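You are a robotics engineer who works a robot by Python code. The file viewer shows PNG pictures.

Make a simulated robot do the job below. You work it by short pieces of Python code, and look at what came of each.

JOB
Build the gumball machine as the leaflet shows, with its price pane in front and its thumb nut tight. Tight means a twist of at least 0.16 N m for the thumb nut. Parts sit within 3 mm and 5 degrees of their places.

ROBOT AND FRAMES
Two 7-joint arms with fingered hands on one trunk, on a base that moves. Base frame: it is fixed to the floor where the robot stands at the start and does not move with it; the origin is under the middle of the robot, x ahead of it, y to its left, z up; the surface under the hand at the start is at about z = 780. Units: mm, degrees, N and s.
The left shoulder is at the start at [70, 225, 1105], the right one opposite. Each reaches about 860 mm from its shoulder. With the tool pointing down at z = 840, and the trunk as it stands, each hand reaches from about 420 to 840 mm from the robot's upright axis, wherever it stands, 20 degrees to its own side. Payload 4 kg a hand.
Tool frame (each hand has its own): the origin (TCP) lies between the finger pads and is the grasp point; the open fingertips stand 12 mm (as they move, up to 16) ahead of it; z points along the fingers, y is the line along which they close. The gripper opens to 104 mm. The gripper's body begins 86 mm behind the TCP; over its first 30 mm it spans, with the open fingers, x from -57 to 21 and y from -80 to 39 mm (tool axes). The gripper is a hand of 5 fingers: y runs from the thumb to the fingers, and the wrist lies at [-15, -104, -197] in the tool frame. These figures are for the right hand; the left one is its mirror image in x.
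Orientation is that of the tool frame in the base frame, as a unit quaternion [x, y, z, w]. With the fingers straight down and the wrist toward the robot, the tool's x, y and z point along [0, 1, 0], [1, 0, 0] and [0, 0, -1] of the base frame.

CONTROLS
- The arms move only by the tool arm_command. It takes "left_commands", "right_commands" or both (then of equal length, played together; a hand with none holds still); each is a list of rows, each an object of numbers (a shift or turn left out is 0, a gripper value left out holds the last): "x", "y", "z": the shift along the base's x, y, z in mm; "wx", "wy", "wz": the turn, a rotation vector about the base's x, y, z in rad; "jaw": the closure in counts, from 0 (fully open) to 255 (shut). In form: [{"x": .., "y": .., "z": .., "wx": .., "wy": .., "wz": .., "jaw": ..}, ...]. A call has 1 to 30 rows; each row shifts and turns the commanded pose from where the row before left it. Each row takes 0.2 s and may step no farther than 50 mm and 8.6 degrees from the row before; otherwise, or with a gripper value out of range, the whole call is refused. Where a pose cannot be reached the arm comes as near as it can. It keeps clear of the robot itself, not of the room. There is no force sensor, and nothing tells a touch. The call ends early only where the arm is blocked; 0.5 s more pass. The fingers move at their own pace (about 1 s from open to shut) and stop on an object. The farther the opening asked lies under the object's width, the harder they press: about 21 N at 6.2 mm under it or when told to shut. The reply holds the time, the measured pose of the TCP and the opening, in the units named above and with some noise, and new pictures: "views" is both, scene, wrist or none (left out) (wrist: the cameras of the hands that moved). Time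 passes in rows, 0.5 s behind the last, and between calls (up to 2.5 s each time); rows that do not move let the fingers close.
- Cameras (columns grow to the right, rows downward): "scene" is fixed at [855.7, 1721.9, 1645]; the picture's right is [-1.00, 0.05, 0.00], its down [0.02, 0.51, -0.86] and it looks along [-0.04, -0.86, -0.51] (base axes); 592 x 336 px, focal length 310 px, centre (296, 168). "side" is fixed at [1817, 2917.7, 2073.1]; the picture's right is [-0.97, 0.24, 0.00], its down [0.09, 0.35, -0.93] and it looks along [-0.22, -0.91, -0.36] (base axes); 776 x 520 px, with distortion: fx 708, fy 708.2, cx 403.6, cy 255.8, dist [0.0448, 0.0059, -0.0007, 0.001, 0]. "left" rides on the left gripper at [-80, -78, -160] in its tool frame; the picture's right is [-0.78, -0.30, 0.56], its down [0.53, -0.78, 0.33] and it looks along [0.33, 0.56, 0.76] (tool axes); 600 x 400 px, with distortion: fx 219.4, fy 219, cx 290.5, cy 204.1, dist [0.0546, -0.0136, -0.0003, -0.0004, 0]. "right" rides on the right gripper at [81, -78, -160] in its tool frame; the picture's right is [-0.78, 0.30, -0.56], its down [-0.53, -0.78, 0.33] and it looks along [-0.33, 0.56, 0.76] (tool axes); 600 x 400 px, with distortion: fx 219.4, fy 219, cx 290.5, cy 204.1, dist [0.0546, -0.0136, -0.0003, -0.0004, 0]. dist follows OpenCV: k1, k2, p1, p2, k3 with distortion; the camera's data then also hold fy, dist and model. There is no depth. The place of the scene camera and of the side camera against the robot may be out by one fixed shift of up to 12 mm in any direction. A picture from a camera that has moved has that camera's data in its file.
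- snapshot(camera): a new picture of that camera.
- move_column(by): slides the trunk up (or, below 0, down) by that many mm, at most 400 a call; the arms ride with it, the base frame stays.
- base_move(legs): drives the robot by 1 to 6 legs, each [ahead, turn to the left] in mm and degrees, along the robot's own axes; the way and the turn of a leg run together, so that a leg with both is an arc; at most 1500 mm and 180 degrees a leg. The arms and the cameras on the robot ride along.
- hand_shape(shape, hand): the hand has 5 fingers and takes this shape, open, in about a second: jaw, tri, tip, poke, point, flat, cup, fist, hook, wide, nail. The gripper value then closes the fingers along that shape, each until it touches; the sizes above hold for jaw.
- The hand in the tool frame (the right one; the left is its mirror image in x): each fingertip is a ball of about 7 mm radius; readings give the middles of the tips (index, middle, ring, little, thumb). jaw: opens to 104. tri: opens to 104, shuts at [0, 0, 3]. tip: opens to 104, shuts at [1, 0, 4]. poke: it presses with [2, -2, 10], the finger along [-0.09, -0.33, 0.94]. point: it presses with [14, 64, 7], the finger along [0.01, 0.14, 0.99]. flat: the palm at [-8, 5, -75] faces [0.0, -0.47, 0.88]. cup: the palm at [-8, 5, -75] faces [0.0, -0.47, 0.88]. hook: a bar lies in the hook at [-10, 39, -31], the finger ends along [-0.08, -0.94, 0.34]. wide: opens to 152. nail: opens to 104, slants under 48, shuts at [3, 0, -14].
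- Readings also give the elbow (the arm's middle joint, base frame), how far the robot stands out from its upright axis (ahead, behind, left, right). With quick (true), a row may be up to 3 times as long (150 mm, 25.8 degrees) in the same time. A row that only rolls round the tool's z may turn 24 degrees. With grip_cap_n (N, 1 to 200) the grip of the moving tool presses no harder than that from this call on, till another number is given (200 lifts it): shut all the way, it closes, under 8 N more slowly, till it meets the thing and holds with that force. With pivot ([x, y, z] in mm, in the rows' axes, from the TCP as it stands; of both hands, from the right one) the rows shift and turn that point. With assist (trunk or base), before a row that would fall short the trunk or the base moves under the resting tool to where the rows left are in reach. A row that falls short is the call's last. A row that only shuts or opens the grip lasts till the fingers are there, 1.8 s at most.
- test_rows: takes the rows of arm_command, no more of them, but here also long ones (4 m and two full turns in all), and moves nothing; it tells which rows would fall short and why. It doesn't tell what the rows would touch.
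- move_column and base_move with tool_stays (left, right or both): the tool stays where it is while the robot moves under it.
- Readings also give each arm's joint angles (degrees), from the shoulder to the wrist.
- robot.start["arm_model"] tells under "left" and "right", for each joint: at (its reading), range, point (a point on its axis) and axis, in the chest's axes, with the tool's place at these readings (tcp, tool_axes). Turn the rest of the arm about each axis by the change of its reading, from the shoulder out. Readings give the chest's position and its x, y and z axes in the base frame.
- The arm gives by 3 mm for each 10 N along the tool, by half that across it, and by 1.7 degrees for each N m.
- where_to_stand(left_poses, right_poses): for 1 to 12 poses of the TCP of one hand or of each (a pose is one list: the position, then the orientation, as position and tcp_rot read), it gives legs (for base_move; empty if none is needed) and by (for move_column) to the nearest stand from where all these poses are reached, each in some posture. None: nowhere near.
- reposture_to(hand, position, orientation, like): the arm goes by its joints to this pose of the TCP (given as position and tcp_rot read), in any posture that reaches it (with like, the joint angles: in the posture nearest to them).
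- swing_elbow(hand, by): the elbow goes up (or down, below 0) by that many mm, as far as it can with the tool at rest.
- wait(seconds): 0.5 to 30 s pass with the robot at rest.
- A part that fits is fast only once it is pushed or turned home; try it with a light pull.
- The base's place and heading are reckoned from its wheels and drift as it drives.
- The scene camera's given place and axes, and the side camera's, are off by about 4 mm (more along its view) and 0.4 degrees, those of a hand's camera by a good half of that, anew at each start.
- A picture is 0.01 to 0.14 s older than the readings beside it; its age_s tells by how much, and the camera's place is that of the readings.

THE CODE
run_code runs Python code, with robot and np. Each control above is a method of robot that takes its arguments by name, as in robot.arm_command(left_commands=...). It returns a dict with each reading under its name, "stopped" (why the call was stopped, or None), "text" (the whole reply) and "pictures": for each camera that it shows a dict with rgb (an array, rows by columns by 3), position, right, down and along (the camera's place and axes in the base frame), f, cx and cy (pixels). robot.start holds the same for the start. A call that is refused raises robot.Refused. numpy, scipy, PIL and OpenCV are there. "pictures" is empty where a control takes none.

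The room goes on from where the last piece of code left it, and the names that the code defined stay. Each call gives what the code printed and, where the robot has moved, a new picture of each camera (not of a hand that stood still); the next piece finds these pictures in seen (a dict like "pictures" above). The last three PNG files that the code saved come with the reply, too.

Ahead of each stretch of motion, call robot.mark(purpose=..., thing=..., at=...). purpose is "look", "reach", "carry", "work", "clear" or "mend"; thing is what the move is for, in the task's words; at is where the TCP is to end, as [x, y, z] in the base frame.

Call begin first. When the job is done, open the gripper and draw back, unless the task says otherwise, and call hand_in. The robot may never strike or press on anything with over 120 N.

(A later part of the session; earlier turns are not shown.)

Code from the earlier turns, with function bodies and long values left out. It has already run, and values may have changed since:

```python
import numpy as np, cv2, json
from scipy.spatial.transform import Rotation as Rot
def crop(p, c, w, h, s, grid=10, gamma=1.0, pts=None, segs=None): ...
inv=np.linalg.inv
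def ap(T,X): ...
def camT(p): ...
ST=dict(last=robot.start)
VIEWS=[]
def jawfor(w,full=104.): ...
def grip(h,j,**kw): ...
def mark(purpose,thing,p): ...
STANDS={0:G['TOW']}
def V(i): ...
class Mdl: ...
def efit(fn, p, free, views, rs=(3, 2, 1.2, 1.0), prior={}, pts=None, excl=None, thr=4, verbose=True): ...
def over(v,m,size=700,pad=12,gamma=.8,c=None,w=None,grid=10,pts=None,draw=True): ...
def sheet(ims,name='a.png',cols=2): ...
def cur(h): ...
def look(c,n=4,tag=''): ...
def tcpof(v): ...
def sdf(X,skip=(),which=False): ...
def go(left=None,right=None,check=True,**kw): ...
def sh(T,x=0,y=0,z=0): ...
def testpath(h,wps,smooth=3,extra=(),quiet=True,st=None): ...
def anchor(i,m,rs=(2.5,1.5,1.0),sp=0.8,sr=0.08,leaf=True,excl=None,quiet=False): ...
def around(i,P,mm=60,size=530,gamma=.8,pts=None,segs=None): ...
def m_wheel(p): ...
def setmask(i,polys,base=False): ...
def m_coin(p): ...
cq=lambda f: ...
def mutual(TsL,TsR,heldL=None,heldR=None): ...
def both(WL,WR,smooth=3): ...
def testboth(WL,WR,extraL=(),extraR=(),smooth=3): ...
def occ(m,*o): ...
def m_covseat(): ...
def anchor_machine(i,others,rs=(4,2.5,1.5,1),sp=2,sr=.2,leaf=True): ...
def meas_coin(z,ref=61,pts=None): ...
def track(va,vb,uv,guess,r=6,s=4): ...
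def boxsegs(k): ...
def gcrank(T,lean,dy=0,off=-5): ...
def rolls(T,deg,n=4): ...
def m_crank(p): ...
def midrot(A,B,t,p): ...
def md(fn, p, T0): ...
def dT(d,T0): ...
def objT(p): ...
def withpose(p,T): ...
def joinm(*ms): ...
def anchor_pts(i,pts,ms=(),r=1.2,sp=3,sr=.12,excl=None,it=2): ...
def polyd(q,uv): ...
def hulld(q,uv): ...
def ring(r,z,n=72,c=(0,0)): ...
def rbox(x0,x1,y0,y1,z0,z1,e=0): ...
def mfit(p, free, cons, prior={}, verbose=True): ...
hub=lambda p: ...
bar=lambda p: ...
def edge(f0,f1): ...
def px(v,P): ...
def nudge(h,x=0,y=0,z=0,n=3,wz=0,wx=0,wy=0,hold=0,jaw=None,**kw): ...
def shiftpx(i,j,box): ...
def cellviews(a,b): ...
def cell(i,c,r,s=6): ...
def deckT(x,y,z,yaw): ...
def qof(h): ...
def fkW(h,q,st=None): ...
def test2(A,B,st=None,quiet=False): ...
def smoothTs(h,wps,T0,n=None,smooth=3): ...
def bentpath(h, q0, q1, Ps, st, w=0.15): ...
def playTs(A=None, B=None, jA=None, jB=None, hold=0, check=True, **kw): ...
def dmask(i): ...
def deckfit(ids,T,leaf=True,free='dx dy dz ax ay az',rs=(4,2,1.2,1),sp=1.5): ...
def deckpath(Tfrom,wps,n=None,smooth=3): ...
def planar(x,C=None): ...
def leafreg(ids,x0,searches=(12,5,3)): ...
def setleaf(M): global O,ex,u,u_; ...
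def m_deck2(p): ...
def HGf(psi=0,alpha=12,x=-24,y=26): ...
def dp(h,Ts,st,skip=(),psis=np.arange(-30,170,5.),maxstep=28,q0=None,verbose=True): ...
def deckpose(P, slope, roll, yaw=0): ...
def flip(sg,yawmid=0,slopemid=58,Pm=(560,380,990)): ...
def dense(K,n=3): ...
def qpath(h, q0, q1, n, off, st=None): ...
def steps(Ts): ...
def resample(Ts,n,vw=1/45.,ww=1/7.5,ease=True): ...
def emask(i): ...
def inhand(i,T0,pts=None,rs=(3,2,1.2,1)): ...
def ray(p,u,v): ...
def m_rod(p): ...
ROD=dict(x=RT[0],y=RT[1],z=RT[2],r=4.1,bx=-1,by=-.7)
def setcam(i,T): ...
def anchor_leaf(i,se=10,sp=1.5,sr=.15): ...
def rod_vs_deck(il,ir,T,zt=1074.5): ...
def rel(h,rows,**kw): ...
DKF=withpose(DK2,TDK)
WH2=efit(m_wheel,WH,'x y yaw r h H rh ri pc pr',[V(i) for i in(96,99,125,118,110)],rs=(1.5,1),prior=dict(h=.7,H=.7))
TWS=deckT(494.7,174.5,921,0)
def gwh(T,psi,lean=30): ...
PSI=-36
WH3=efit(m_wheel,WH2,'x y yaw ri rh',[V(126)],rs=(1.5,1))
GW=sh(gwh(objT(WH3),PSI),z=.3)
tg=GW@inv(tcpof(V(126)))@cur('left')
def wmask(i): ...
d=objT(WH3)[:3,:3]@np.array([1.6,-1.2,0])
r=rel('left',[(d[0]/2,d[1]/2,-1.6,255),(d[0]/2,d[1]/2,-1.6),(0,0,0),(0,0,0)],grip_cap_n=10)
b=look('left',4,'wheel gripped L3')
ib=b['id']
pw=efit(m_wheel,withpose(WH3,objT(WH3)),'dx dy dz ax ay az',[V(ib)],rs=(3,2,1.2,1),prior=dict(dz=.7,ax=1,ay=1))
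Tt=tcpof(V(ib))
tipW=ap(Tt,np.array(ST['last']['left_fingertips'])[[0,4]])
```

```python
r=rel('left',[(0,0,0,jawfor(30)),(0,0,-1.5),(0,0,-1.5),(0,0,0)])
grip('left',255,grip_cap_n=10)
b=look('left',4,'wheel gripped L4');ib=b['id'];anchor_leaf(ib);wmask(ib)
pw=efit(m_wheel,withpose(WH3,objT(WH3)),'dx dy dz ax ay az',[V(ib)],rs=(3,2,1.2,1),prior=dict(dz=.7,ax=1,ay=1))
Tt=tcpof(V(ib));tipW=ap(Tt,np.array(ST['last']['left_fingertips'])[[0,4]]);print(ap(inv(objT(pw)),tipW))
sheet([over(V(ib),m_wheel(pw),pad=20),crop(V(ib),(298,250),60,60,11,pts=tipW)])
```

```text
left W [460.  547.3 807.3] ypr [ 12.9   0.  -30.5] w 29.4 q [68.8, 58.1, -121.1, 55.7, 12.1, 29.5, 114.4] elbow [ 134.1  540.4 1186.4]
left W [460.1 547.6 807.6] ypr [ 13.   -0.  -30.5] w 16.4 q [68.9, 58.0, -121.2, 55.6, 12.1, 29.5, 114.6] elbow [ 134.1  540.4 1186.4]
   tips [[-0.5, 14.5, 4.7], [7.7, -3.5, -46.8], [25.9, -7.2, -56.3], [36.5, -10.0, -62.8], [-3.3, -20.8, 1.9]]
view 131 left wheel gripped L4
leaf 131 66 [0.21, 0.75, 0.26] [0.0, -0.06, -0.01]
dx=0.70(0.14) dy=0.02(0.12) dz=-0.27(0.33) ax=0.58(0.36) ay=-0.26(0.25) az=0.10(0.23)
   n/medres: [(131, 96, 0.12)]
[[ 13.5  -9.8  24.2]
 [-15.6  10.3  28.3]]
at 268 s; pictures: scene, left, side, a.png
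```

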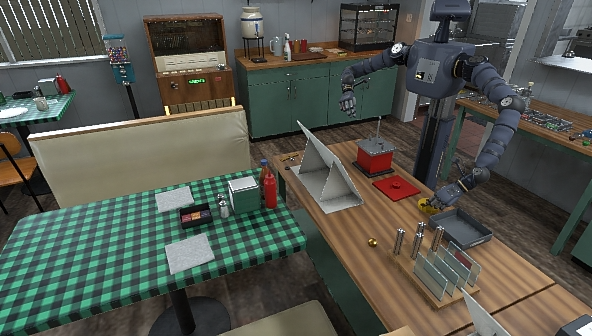

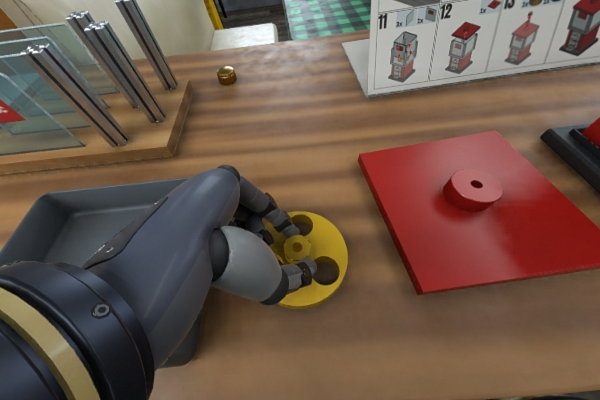

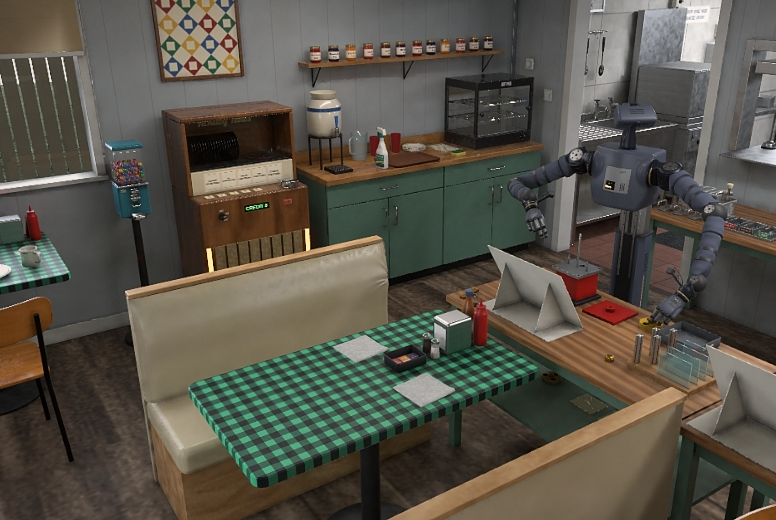

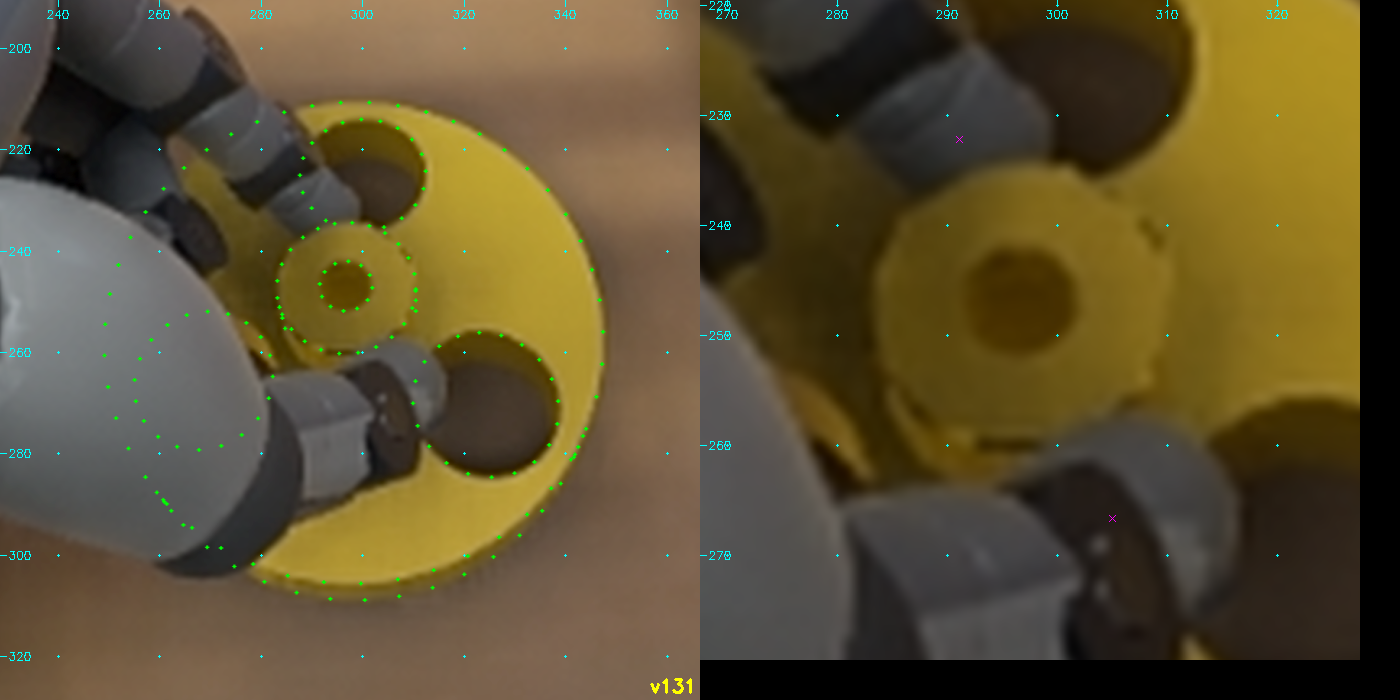

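```python
def tipsW(i,h):
    r=VIEWS[i]['read'];return ap(inv(STANDS[VIEWS[i]['stand']])@VIEWS[i]['best'][h],np.array(r[h+'_fingertips']))
a=look('right',6,'wheel pinch from right');ia=a['id'];anchor_machine(ia,[m_deck2(DKF)])
def ballview(i,h,k,mm=22,r=7):
    P=tipsW(i,h)[k];v=V(i);d=P-v['position'];d/=np.linalg.norm(d);e1=np.cross(d,[0,0,1]);e1/=np.linalg.norm(e1);e2=np.cross(d,e1);t=np.linspace(0,2*np.pi,25)[:,None]
    return around(i,P,mm,segs=[P+r*(np.cos(t)*e1+np.sin(t)*e2)])
sheet([ballview(125,'left',4),ballview(91,'right',4),ballview(91,'right',0),ballview(ia,'left',4,60),ballview(110,'left',0),ballview(109,'right',0)],cols=3)
```

```text
view 132 right wheel pinch from right
anchor 132 n [21, 7] 312 shift W [0.79, 1.71, -1.2] rot [0.04, 0.06, 0.01] med 0.01
at 268 s; pictures: a.png
```

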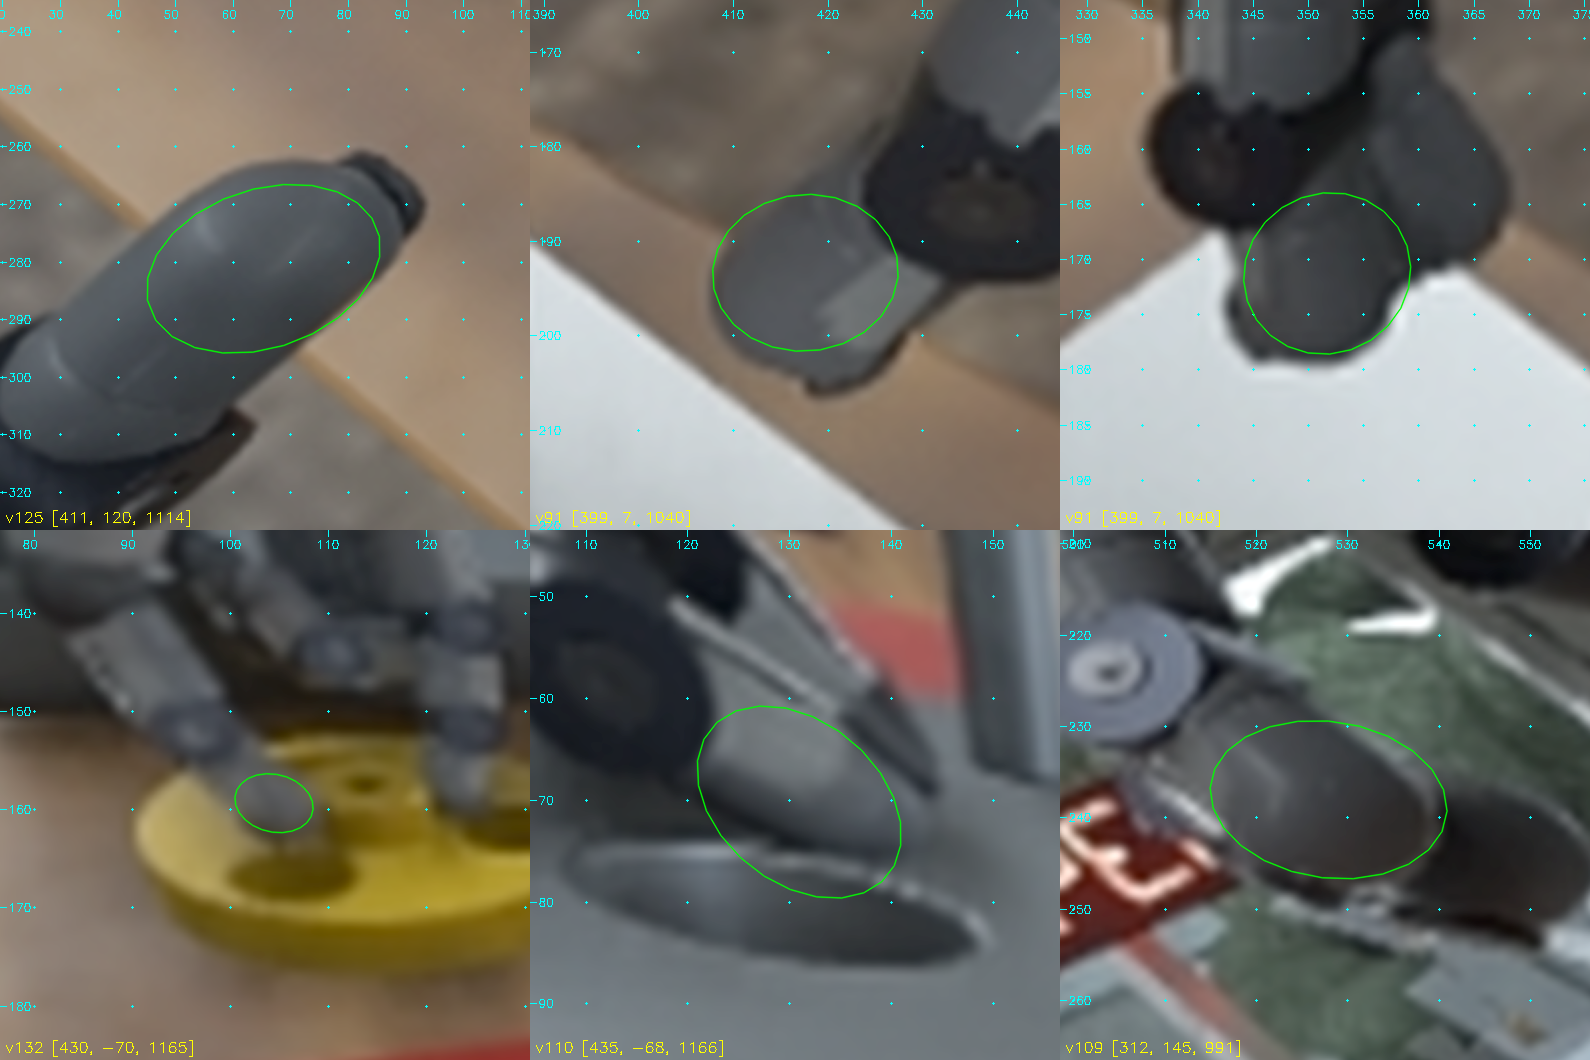

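```python
r=rel('left',[(-.8,0,3.2),(0,0,0),(0,0,0),(0,0,0)]);print(r['left_fingertips'])
b=look('left',4,'wheel gripped L5');ib=b['id'];anchor_leaf(ib);wmask(ib)
pw=efit(m_wheel,withpose(WH3,objT(WH3)),'dx dy dz ax ay az',[V(ib)],rs=(3,2,1.2,1),prior=dict(dz=.7,ax=1,ay=1))
Tt=tcpof(V(ib));tp=np.array(ST['last']['left_fingertips'])[[0,4]];print(ap(inv(objT(pw))@Tt,tp),np.linalg.norm(tp[0]-tp[1]))
HW=inv(Tt)@objT(pw)
if np.linalg.norm(tp[0]-tp[1])<34:
    mark('carry','yellow wheel',gwh(TWS,PSI))
    r=rel('left',[(0,0,3),(0,0,5),(0,0,6),(0,0,0),(0,0,0)]);print(r['left_fingertips'])
    b=look('left',4,'wheel lifted');ib2=b['id'];wmask(ib2)
    pw=efit(m_wheel,withpose(WH3,tcpof(V(ib2))@HW),'dx dy dz ax ay az',[V(ib2)],rs=(4,3,2,1.2,1))
    sheet([crop(V(ib),(298,255),110,110,6),over(V(ib2),m_wheel(pw),c=(298,255),w=110,size=660)])
```

```text
left W [459.1 547.3 807.7] ypr [ 13.1  -0.  -30.4] w 18.2 q [69.1, 58.4, -121.2, 56.4, 12.0, 29.0, 114.4] elbow [ 133.2  539.7 1188.5]
[[-1.0, 14.5, 3.8], [7.8, -3.3, -56.4], [24.5, -5.7, -64.1], [35.3, -6.4, -69.9], [-4.0, -18.2, 3.6]]
view 133 left wheel gripped L5
leaf 133 66 [0.24, 0.42, -0.14] [-0.02, -0.05, -0.01]
dx=0.29(0.16) dy=0.10(0.14) dz=-0.10(0.34) ax=0.71(0.38) ay=-0.20(0.28) az=0.27(0.29)
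   n/medres: [(133, 93, 0.11)]
[[ 12.6  -9.7  24.8]
 [-15.2   7.7  26.8]] 32.8379353796794
left W [457.6 548.9 818.5] ypr [ 13.1  -0.1 -30.2] w 17.8 q [71.8, 60.0, -122.7, 59.1, 10.3, 28.0, 116.0] elbow [ 126.6  545.2 1196. ]
[[0.7, 14.4, 4.2], [9.4, -3.1, -58.2], [25.1, -5.7, -64.2], [35.5, -5.4, -68.2], [-0.8, -18.1, 2.5]]
view 134 left wheel lifted
dx=-0.02(0.18) dy=1.19(0.15) dz=-0.50(0.41) ax=1.24(0.42) ay=-1.60(0.31) az=-2.39(0.25)
   n/medres: [(134, 92, 0.13)]
at 270 s; pictures: scene, left, side, a.png
```

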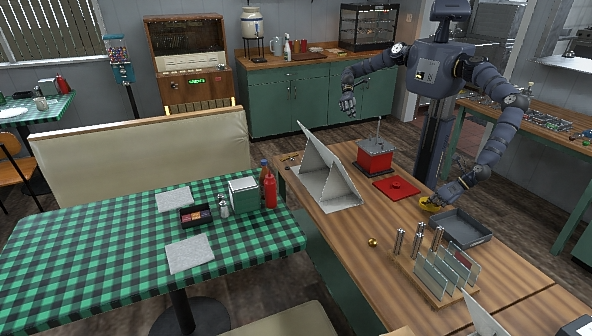

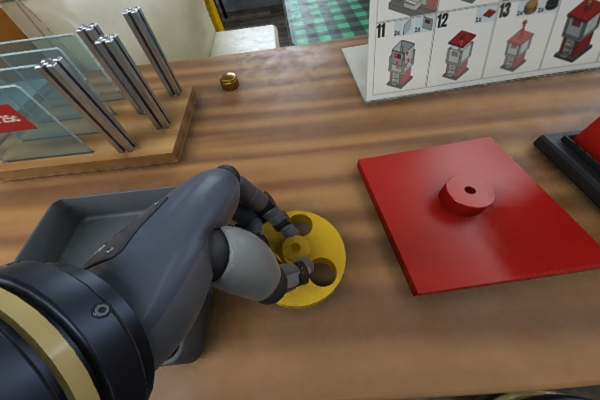

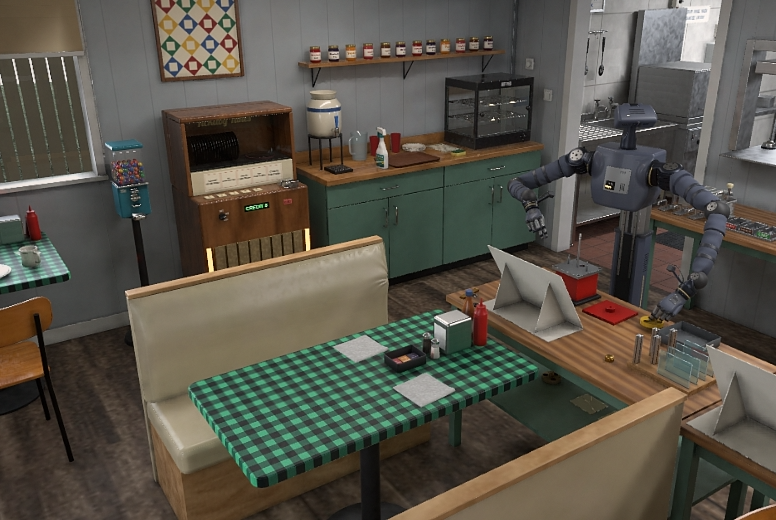

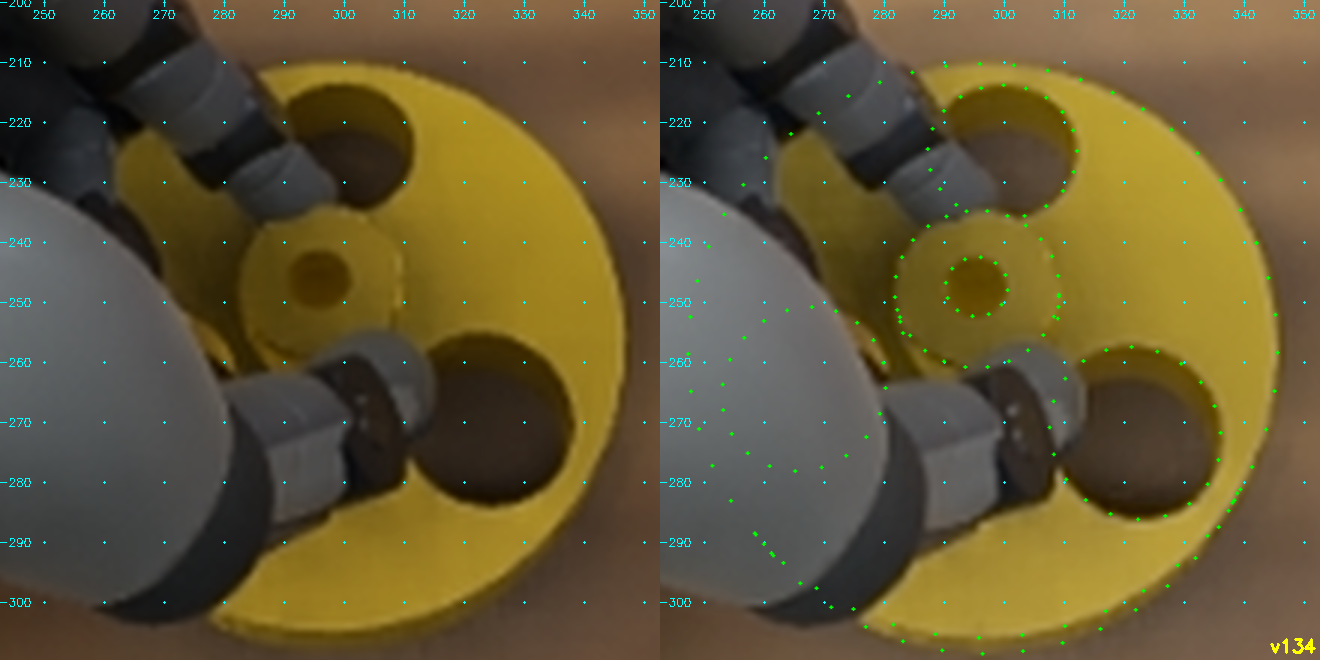

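```python
HW=inv(tcpof(V(134)))@objT(pw)
def wT(x,y,z,yaw): return deckT(x,y,z,yaw)@inv(HW)
W=[(wT(462,530,825,44),14,None,4),(wT(480,390,885,15),26,None,5)]
go(left=W);print(ST['last']['left_fingertips'])
b=look('left',4,'wheel carried');ib=b['id'];wmask(ib);anchor_leaf(ib)
pw=efit(m_wheel,withpose(WH3,tcpof(V(ib))@HW),'dx dy dz ax ay az',[V(ib)],rs=(4,3,2,1.2,1))
tp=np.array(ST['last']['left_fingertips'])[[0,4]];print(ap(inv(objT(pw))@tcpof(V(ib)),tp))
sheet([crop(V(134),(298,255),110,110,6),over(V(ib),m_wheel(pw),c=(298,255),w=110,size=660)])
```

```text
left W [482.9 387.9 913.8] ypr [-17.7  -2.7 -31.5] w 17.8 q [91.5, 53.7, -128.2, 75.1, -18.0, 38.8, 133.9] elbow [ 175.9  536.1 1253.1]
   err [ 0.3 -3.   0.7] [ 0.2 -0.  -0.2] rows 11
[[0.7, 14.4, 4.2], [8.3, -1.9, -58.1], [24.9, -4.0, -64.4], [37.0, -4.8, -70.5], [-2.8, -17.8, 2.9]]
view 135 left wheel carried
leaf 135 305 [-0.04, 1.38, 0.98] [0.01, -0.08, -0.07]
dx=-0.88(0.09) dy=-0.77(0.17) dz=0.45(0.33) ax=-0.64(0.33) ay=2.26(0.28) az=2.83(0.26)
   n/medres: [(135, 98, 0.11)]
[[ 13.2  -9.3  23.7]
 [-14.    8.1  26.8]]
at 273 s; pictures: scene, left, side, a.png
```

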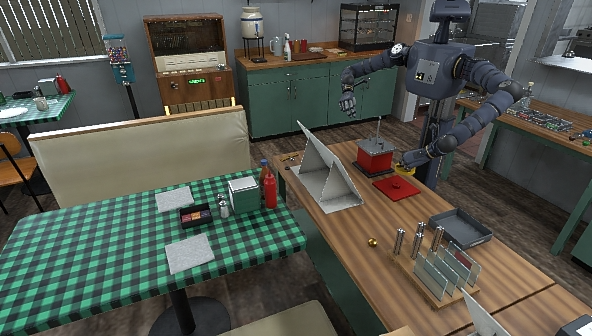

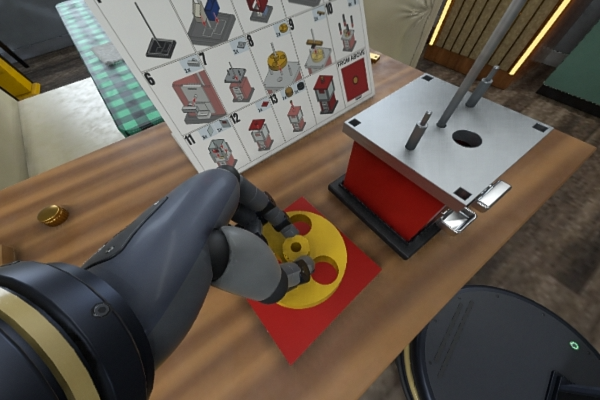

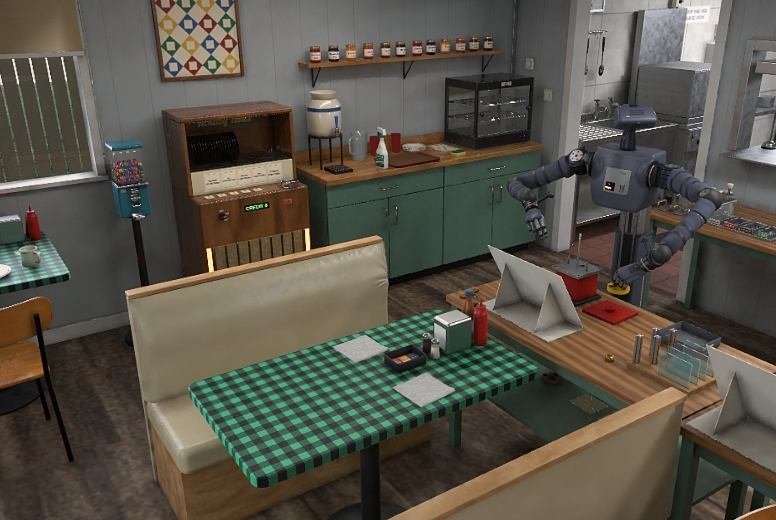

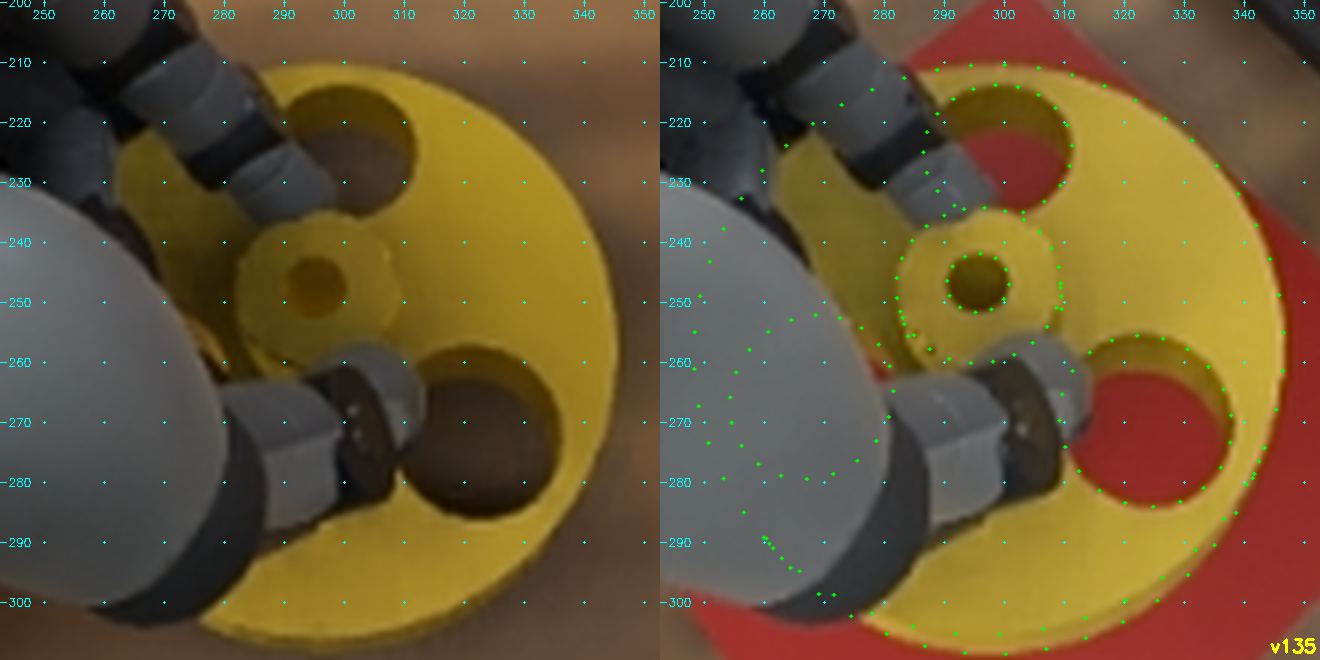

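```python
HW=inv(tcpof(V(135)))@objT(pw)
W=[(wT(490,315,1010,5),28,None,4),(wT(494.8,245,1090,0),24,None,4),(wT(494.8,190,1090,0),18,None),(wT(494.8,174.6,1082,0),8,None)]
ok,Ts=testpath('left',W,extra=[wT(494.8,174.6,1000,0),wT(494.8,174.6,921,0)],quiet=False)
wpts=np.vstack([ring(44,0,24),ring(20,0,12),[[0,0,0]]]);print([round(sdf(ap(T@HW,wpts)).min()) for T in Ts])
if ok:
    go(left=W);print(ST['last']['left_fingertips'])
    b=look('left',6,'wheel over rod');ib=b['id'];wmask(ib);a=look('right',6,'wheel over rod R');ia=a['id']
    anchor_leaf(ib);setcam(ia,camT(V(132)))
    pw=withpose(WH3,tcpof(V(ib))@HW);mm=joinm(m_wheel(pw),m_deck2(DKF),m_rod(dict(ROD,r=3.5,bx=0,by=0)))
    sheet([over(V(ib),mm,c=(310,270),w=170),over(V(ia),mm,c=(170,140),w=220)])
```

```text
left every row is in reach
[72, 79, 79, 67, 64, 59, 59, 67, 64, 49, 33, 20, 15, 15, 13, 10, 7, 7]
left W [ 498.1  177.2 1109.3] ypr [-36.   -0.5 -30.3] w 17.4 q [116.2, 37.5, -127.3, 93.7, -25.4, 38.4, 159.9] elbow [ 223.6  474.  1375.4]
   err [ 0.7  2.1 -0.5] [ 0.  -0.   0.5] rows 17
[[0.7, 14.4, 4.2], [8.3, -1.9, -58.1], [24.9, -4.0, -64.4], [37.0, -4.8, -70.5], [-2.8, -17.8, 2.9]]
view 136 left wheel over rod
view 137 right wheel over rod R
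leaf 136 137 [-0.19, 1.1, 0.63] [0.01, -0.08, -0.09]
at 277 s; pictures: scene, left, side, a.png
```

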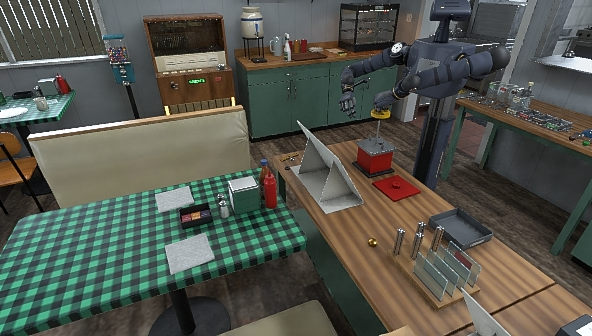

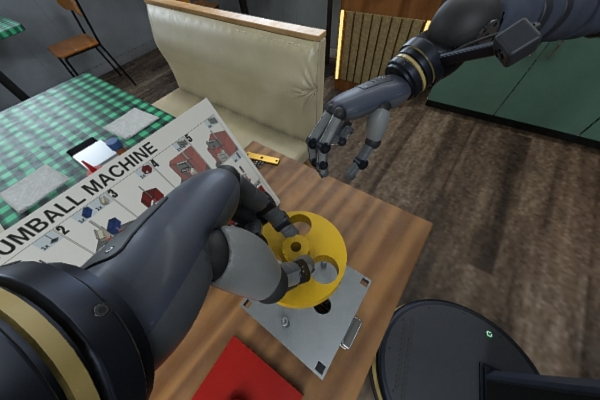

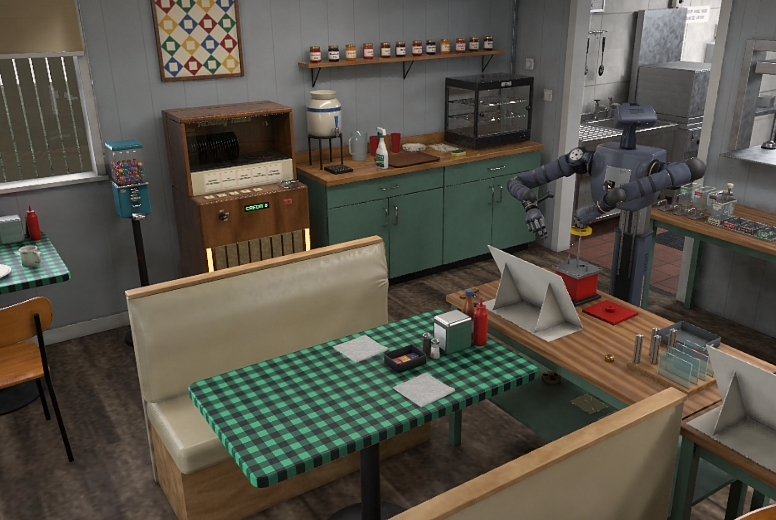

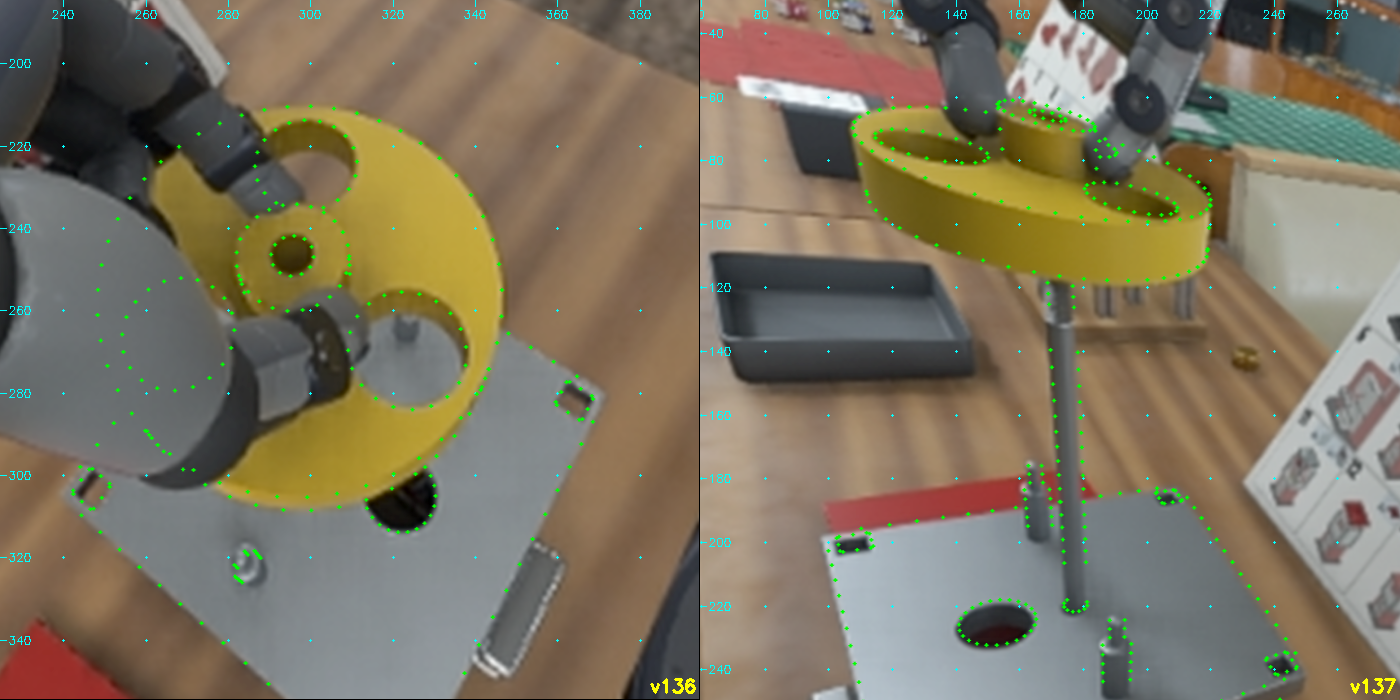

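```python
def m_rod(p):
    # top at (x,y,z); foot (deck level) at (x+bx,y+by)
    m=Mdl();m.T=np.eye(4);top=np.array([p['x'],p['y'],p['z']]);ft=np.array([p['x']+p['bx'],p['y']+p['by'],921]);at=lambda z:ft+(top-ft)*(z-921)/(p['z']-921)
    m.sil(at(p['z']-21),at(p['z']-1),p['r'],6,'thread');m.sil(at(p.get('z0',930)),at(p['z']-26),4,20,'shank');m.circ(top,p['r'],12,tag='top');m.cyl(p['x'],p['y'],3.6,900,p['z']);return m.fin()
def anchor_deck(i,others=(),leaf=True,rs=(3,2,1.2,1),sp=2,sr=.12,excl=('pin',)):
    return anchor(i,[occ(m_deck2(DKF),m_rod(RODF),*others)],rs=rs,sp=sp,sr=sr,leaf=leaf,excl=list(excl))
RODF=dict(x=494.9,y=174.7,z=1075.5,r=3.6,bx=-.3,by=-.3)
mw=m_wheel(pw)
for i in(125,135,127): anchor_deck(i)
anchor_deck(136,[mw]);anchor_deck(137,[mw])
RODF=efit(lambda p:occ(m_rod(p),m_deck2(DKF)),RODF,'x y z r bx by',[V(i) for i in(125,135,127)],rs=(2,1.2,1),prior=dict(z=1.5))
setmask(137,[[(120,0),(230,0),(200,88),(180,85),(176,60),(158,60),(152,73),(138,73)]],base=True)
pw=efit(m_wheel,pw,'dx dy dz ax ay az',[V(136),V(137)],rs=(2,1.2,1));Tw=objT(pw)
print(Rot.from_matrix(Tw[:3,:3]).as_euler('ZYX',degrees=True),Tw[:3,3],'rod - bore',np.array([RODF[k] for k in 'xyz'])-Tw[:3,3])
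sheet([over(V(125),m_rod(RODF),c=(258,70),w=110),over(V(135),m_rod(RODF),c=(480,65),w=140),over(V(137),joinm(m_rod(RODF),m_wheel(pw)),c=(170,105),w=130),over(V(127),m_rod(RODF),c=(174,140),w=90)])
```

```text
anchor 125 n [134] 330 shift W [0.77, 0.97, 0.92] rot [-0.18, -0.01, 0.09] med 0.01
anchor 135 n [169] 322 shift W [1.98, 0.65, 1.59] rot [-0.21, 0.22, 0.06] med 0.02
anchor 127 n [166] 310 shift W [1.42, 2.6, 1.1] rot [-0.14, -0.03, -0.07] med 0.02
anchor 136 n [91] 140 shift W [1.05, 0.53, 0.26] rot [-0.0, 0.11, -0.02] med 0.03
anchor 137 n [167] 309 shift W [1.77, 2.37, 2.29] rot [-0.38, -0.03, -0.0] med 0.02
x=495.51(0.12) y=174.82(0.10) z=1075.58(0.09) r=3.68(0.05) bx=-0.35(0.21) by=0.53(0.22)
   n/medres: [(125, 61, 0.24), (135, 32, 0.13), (127, 60, 0.21)]
dx=0.71(0.06) dy=0.21(0.08) dz=0.49(0.05) ax=-0.08(0.10) ay=1.00(0.09) az=0.51(0.25)
   n/medres: [(136, 96, 0.22), (137, 121, 0.12)]
[ 1.1  1.  -0.1] [ 496.2  178.1 1082.7] rod - bore [-0.7 -3.2 -7.1]
at 277 s; pictures: a.png
```

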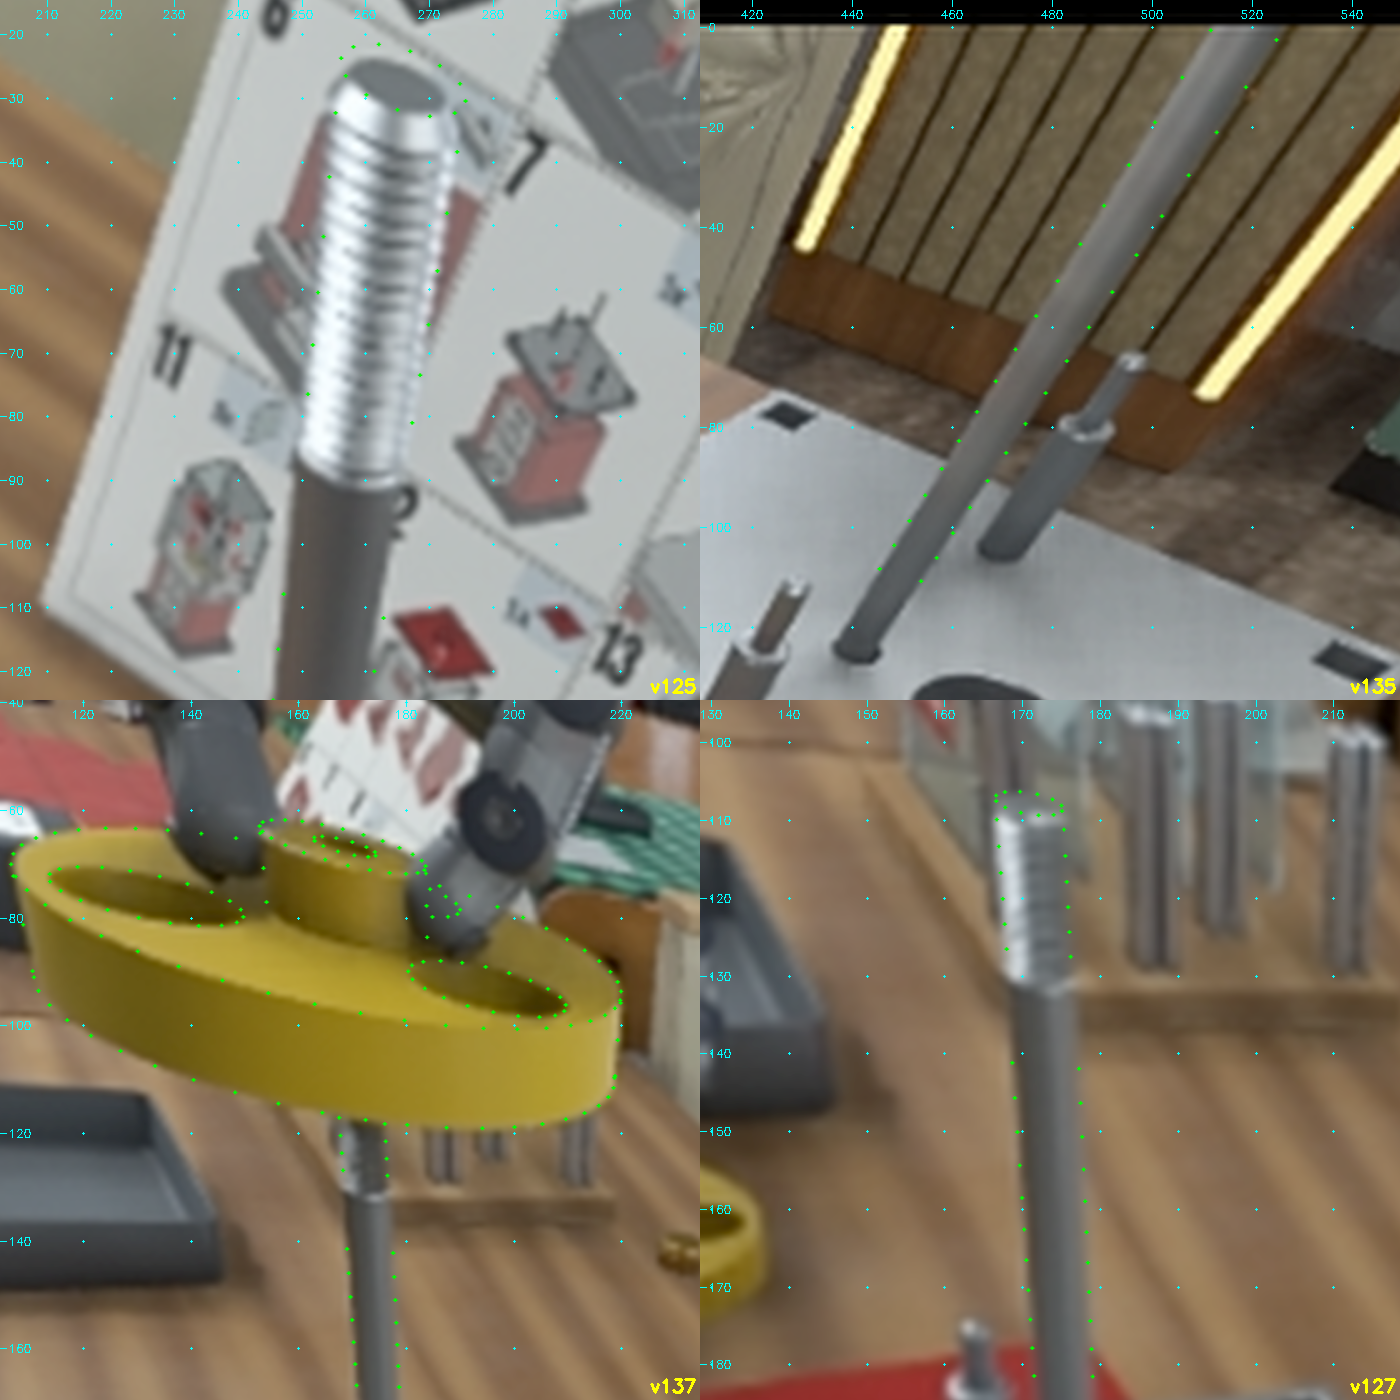

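```python
r=rel('left',[(-.4,-1.8,-.5),(-.3,-1.4,-1.5),(0,0,-1.5),(0,0,-2.5),(0,0,-3),(0,0,-3),(0,0,-3)]);print(r['left_fingertips'])
def wheelcheck(Tg,tag):
    global pw
    b=look('left',4,tag);ib=b['id'];wmask(ib);a=look('right',4,tag+' R');ia=a['id'];setcam(ia,camT(V(137)))
    pw=withpose(WH3,Tg);anchor_leaf(ib);anchor_deck(ib,[m_wheel(pw)])
    dv=px(V(ia),Tg[:3,3])-px(V(137),Tw[:3,3]);setmask(ia,[np.array([(120,0),(230,0),(200,88),(180,85),(176,60),(158,60),(152,73),(138,73)])+dv.round()],base=True)
    pw=efit(m_wheel,pw,'dx dy dz ax ay az',[V(ib),V(ia)],rs=(4,3,2,1.2,1));T=objT(pw)
    print(Rot.from_matrix(T[:3,:3]).as_euler('ZYX',degrees=True),T[:3,3],'rod - bore',np.array([RODF[k] for k in 'xyz'])-T[:3,3])
    sheet([over(V(ib),m_wheel(pw),c=(300,258),w=130),over(V(ia),joinm(m_rod(RODF),m_wheel(pw)),c=px(V(ia),T[:3,3]),w=130)]);return T
Tw2=wheelcheck(sh(Tw,x=-.7,y=-3.2,z=-15),'wheel on tip')
```

```text
left W [ 496.4  173.7 1093.5] ypr [-36.5  -0.4 -30.3] w 17.4 q [114.2, 37.1, -127.3, 93.7, -25.6, 37.1, 158.7] elbow [ 231.6  470.7 1366.6]
[[0.7, 14.4, 4.2], [8.3, -1.9, -58.1], [24.9, -4.0, -64.4], [37.0, -4.8, -70.5], [-2.8, -17.8, 2.9]]
view 138 left wheel on tip
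view 139 right wheel on tip R
leaf 138 141 [0.56, 0.97, 0.24] [0.01, -0.08, -0.07]
anchor 138 n [92] 145 shift W [0.93, 0.52, 0.31] rot [-0.0, 0.11, -0.02] med 0.02
dx=-0.14(0.06) dy=-0.32(0.08) dz=-0.93(0.05) ax=0.00(0.11) ay=-0.05(0.11) az=-0.45(0.24)
   n/medres: [(138, 94, 0.29), (139, 129, 0.19)]
[ 0.7  0.9 -0.1] [ 495.4  174.5 1066.7] rod - bore [0.1 0.3 8.9]
at 279 s; pictures: scene, left, side, a.png
```

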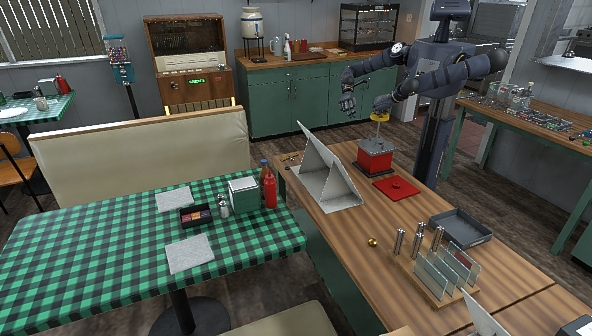

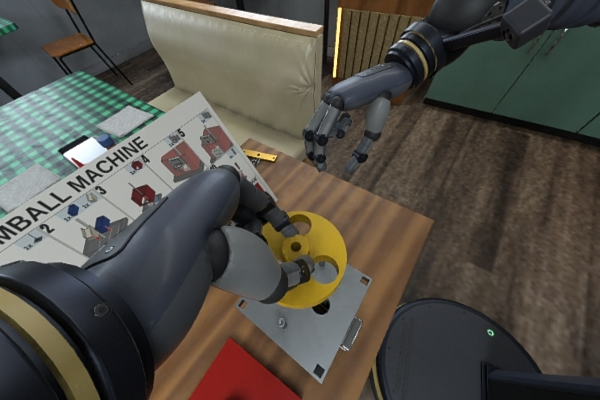

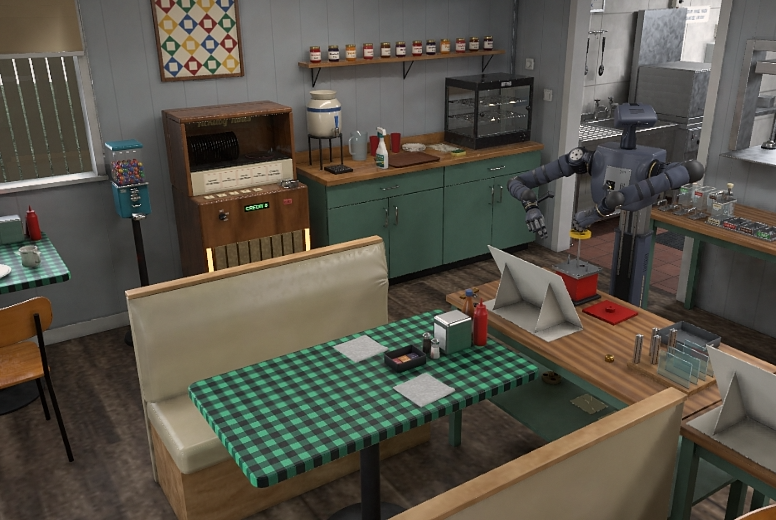

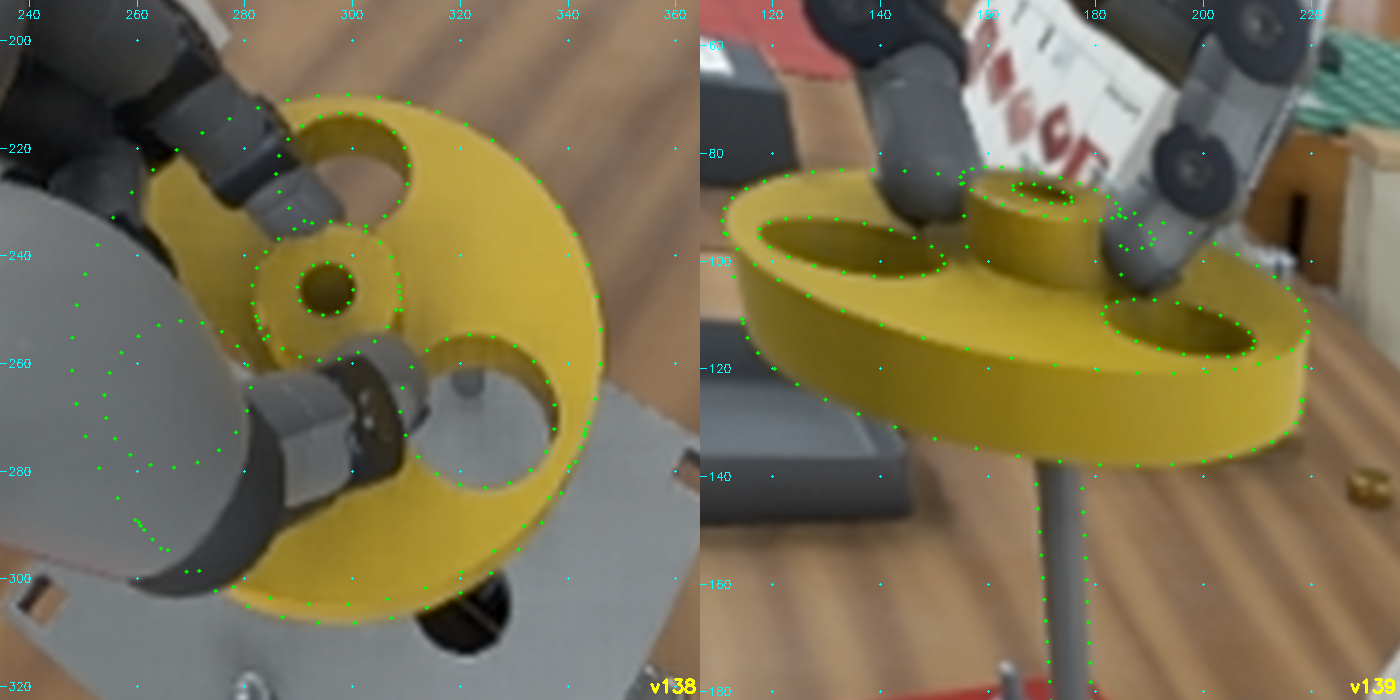

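```python
dz=[4,6,7,8,12,16,18,18,17,14,10,7,4,3];print(sum(dz))
tot=Tw2[2,3]-922.3;dz=np.array(dz)*tot/sum(dz)
r=rel('left',[(-.35*k/tot,.5*k/tot,-k) for k in dz]);print(r['left_fingertips'])
Tw3=wheelcheck(sh(Tw2,z=-tot),'wheel down')
```

```text
144
left W [496.6 174.7 948.8] ypr [-36.5  -0.4 -30.4] w 18.2 q [94.6, 34.9, -125.6, 87.1, -26.7, 28.5, 146.3] elbow [ 258.9  467.2 1277.1]
[[0.7, 14.4, 4.2], [8.3, -1.9, -58.1], [24.9, -4.0, -64.4], [37.0, -4.8, -70.5], [-4.6, -17.5, 3.1]]
view 140 left wheel down
view 141 right wheel down R
leaf 140 221 [0.03, 1.1, 0.41] [0.05, -0.06, -0.09]
anchor 140 n [77] 236 shift W [1.14, 0.29, 1.18] rot [-0.08, 0.2, -0.07] med 0.03
dx=-0.84(0.08) dy=0.81(0.09) dz=0.36(0.11) ax=0.59(0.22) ay=-0.55(0.22) az=0.81(0.19)
   n/medres: [(140, 91, 0.19), (141, 140, 0.17)]
[1.5 0.4 0.5] [494.5 175.3 922.7] rod - bore [  1.   -0.5 152.9]
at 282 s; pictures: scene, left, side, a.png
```

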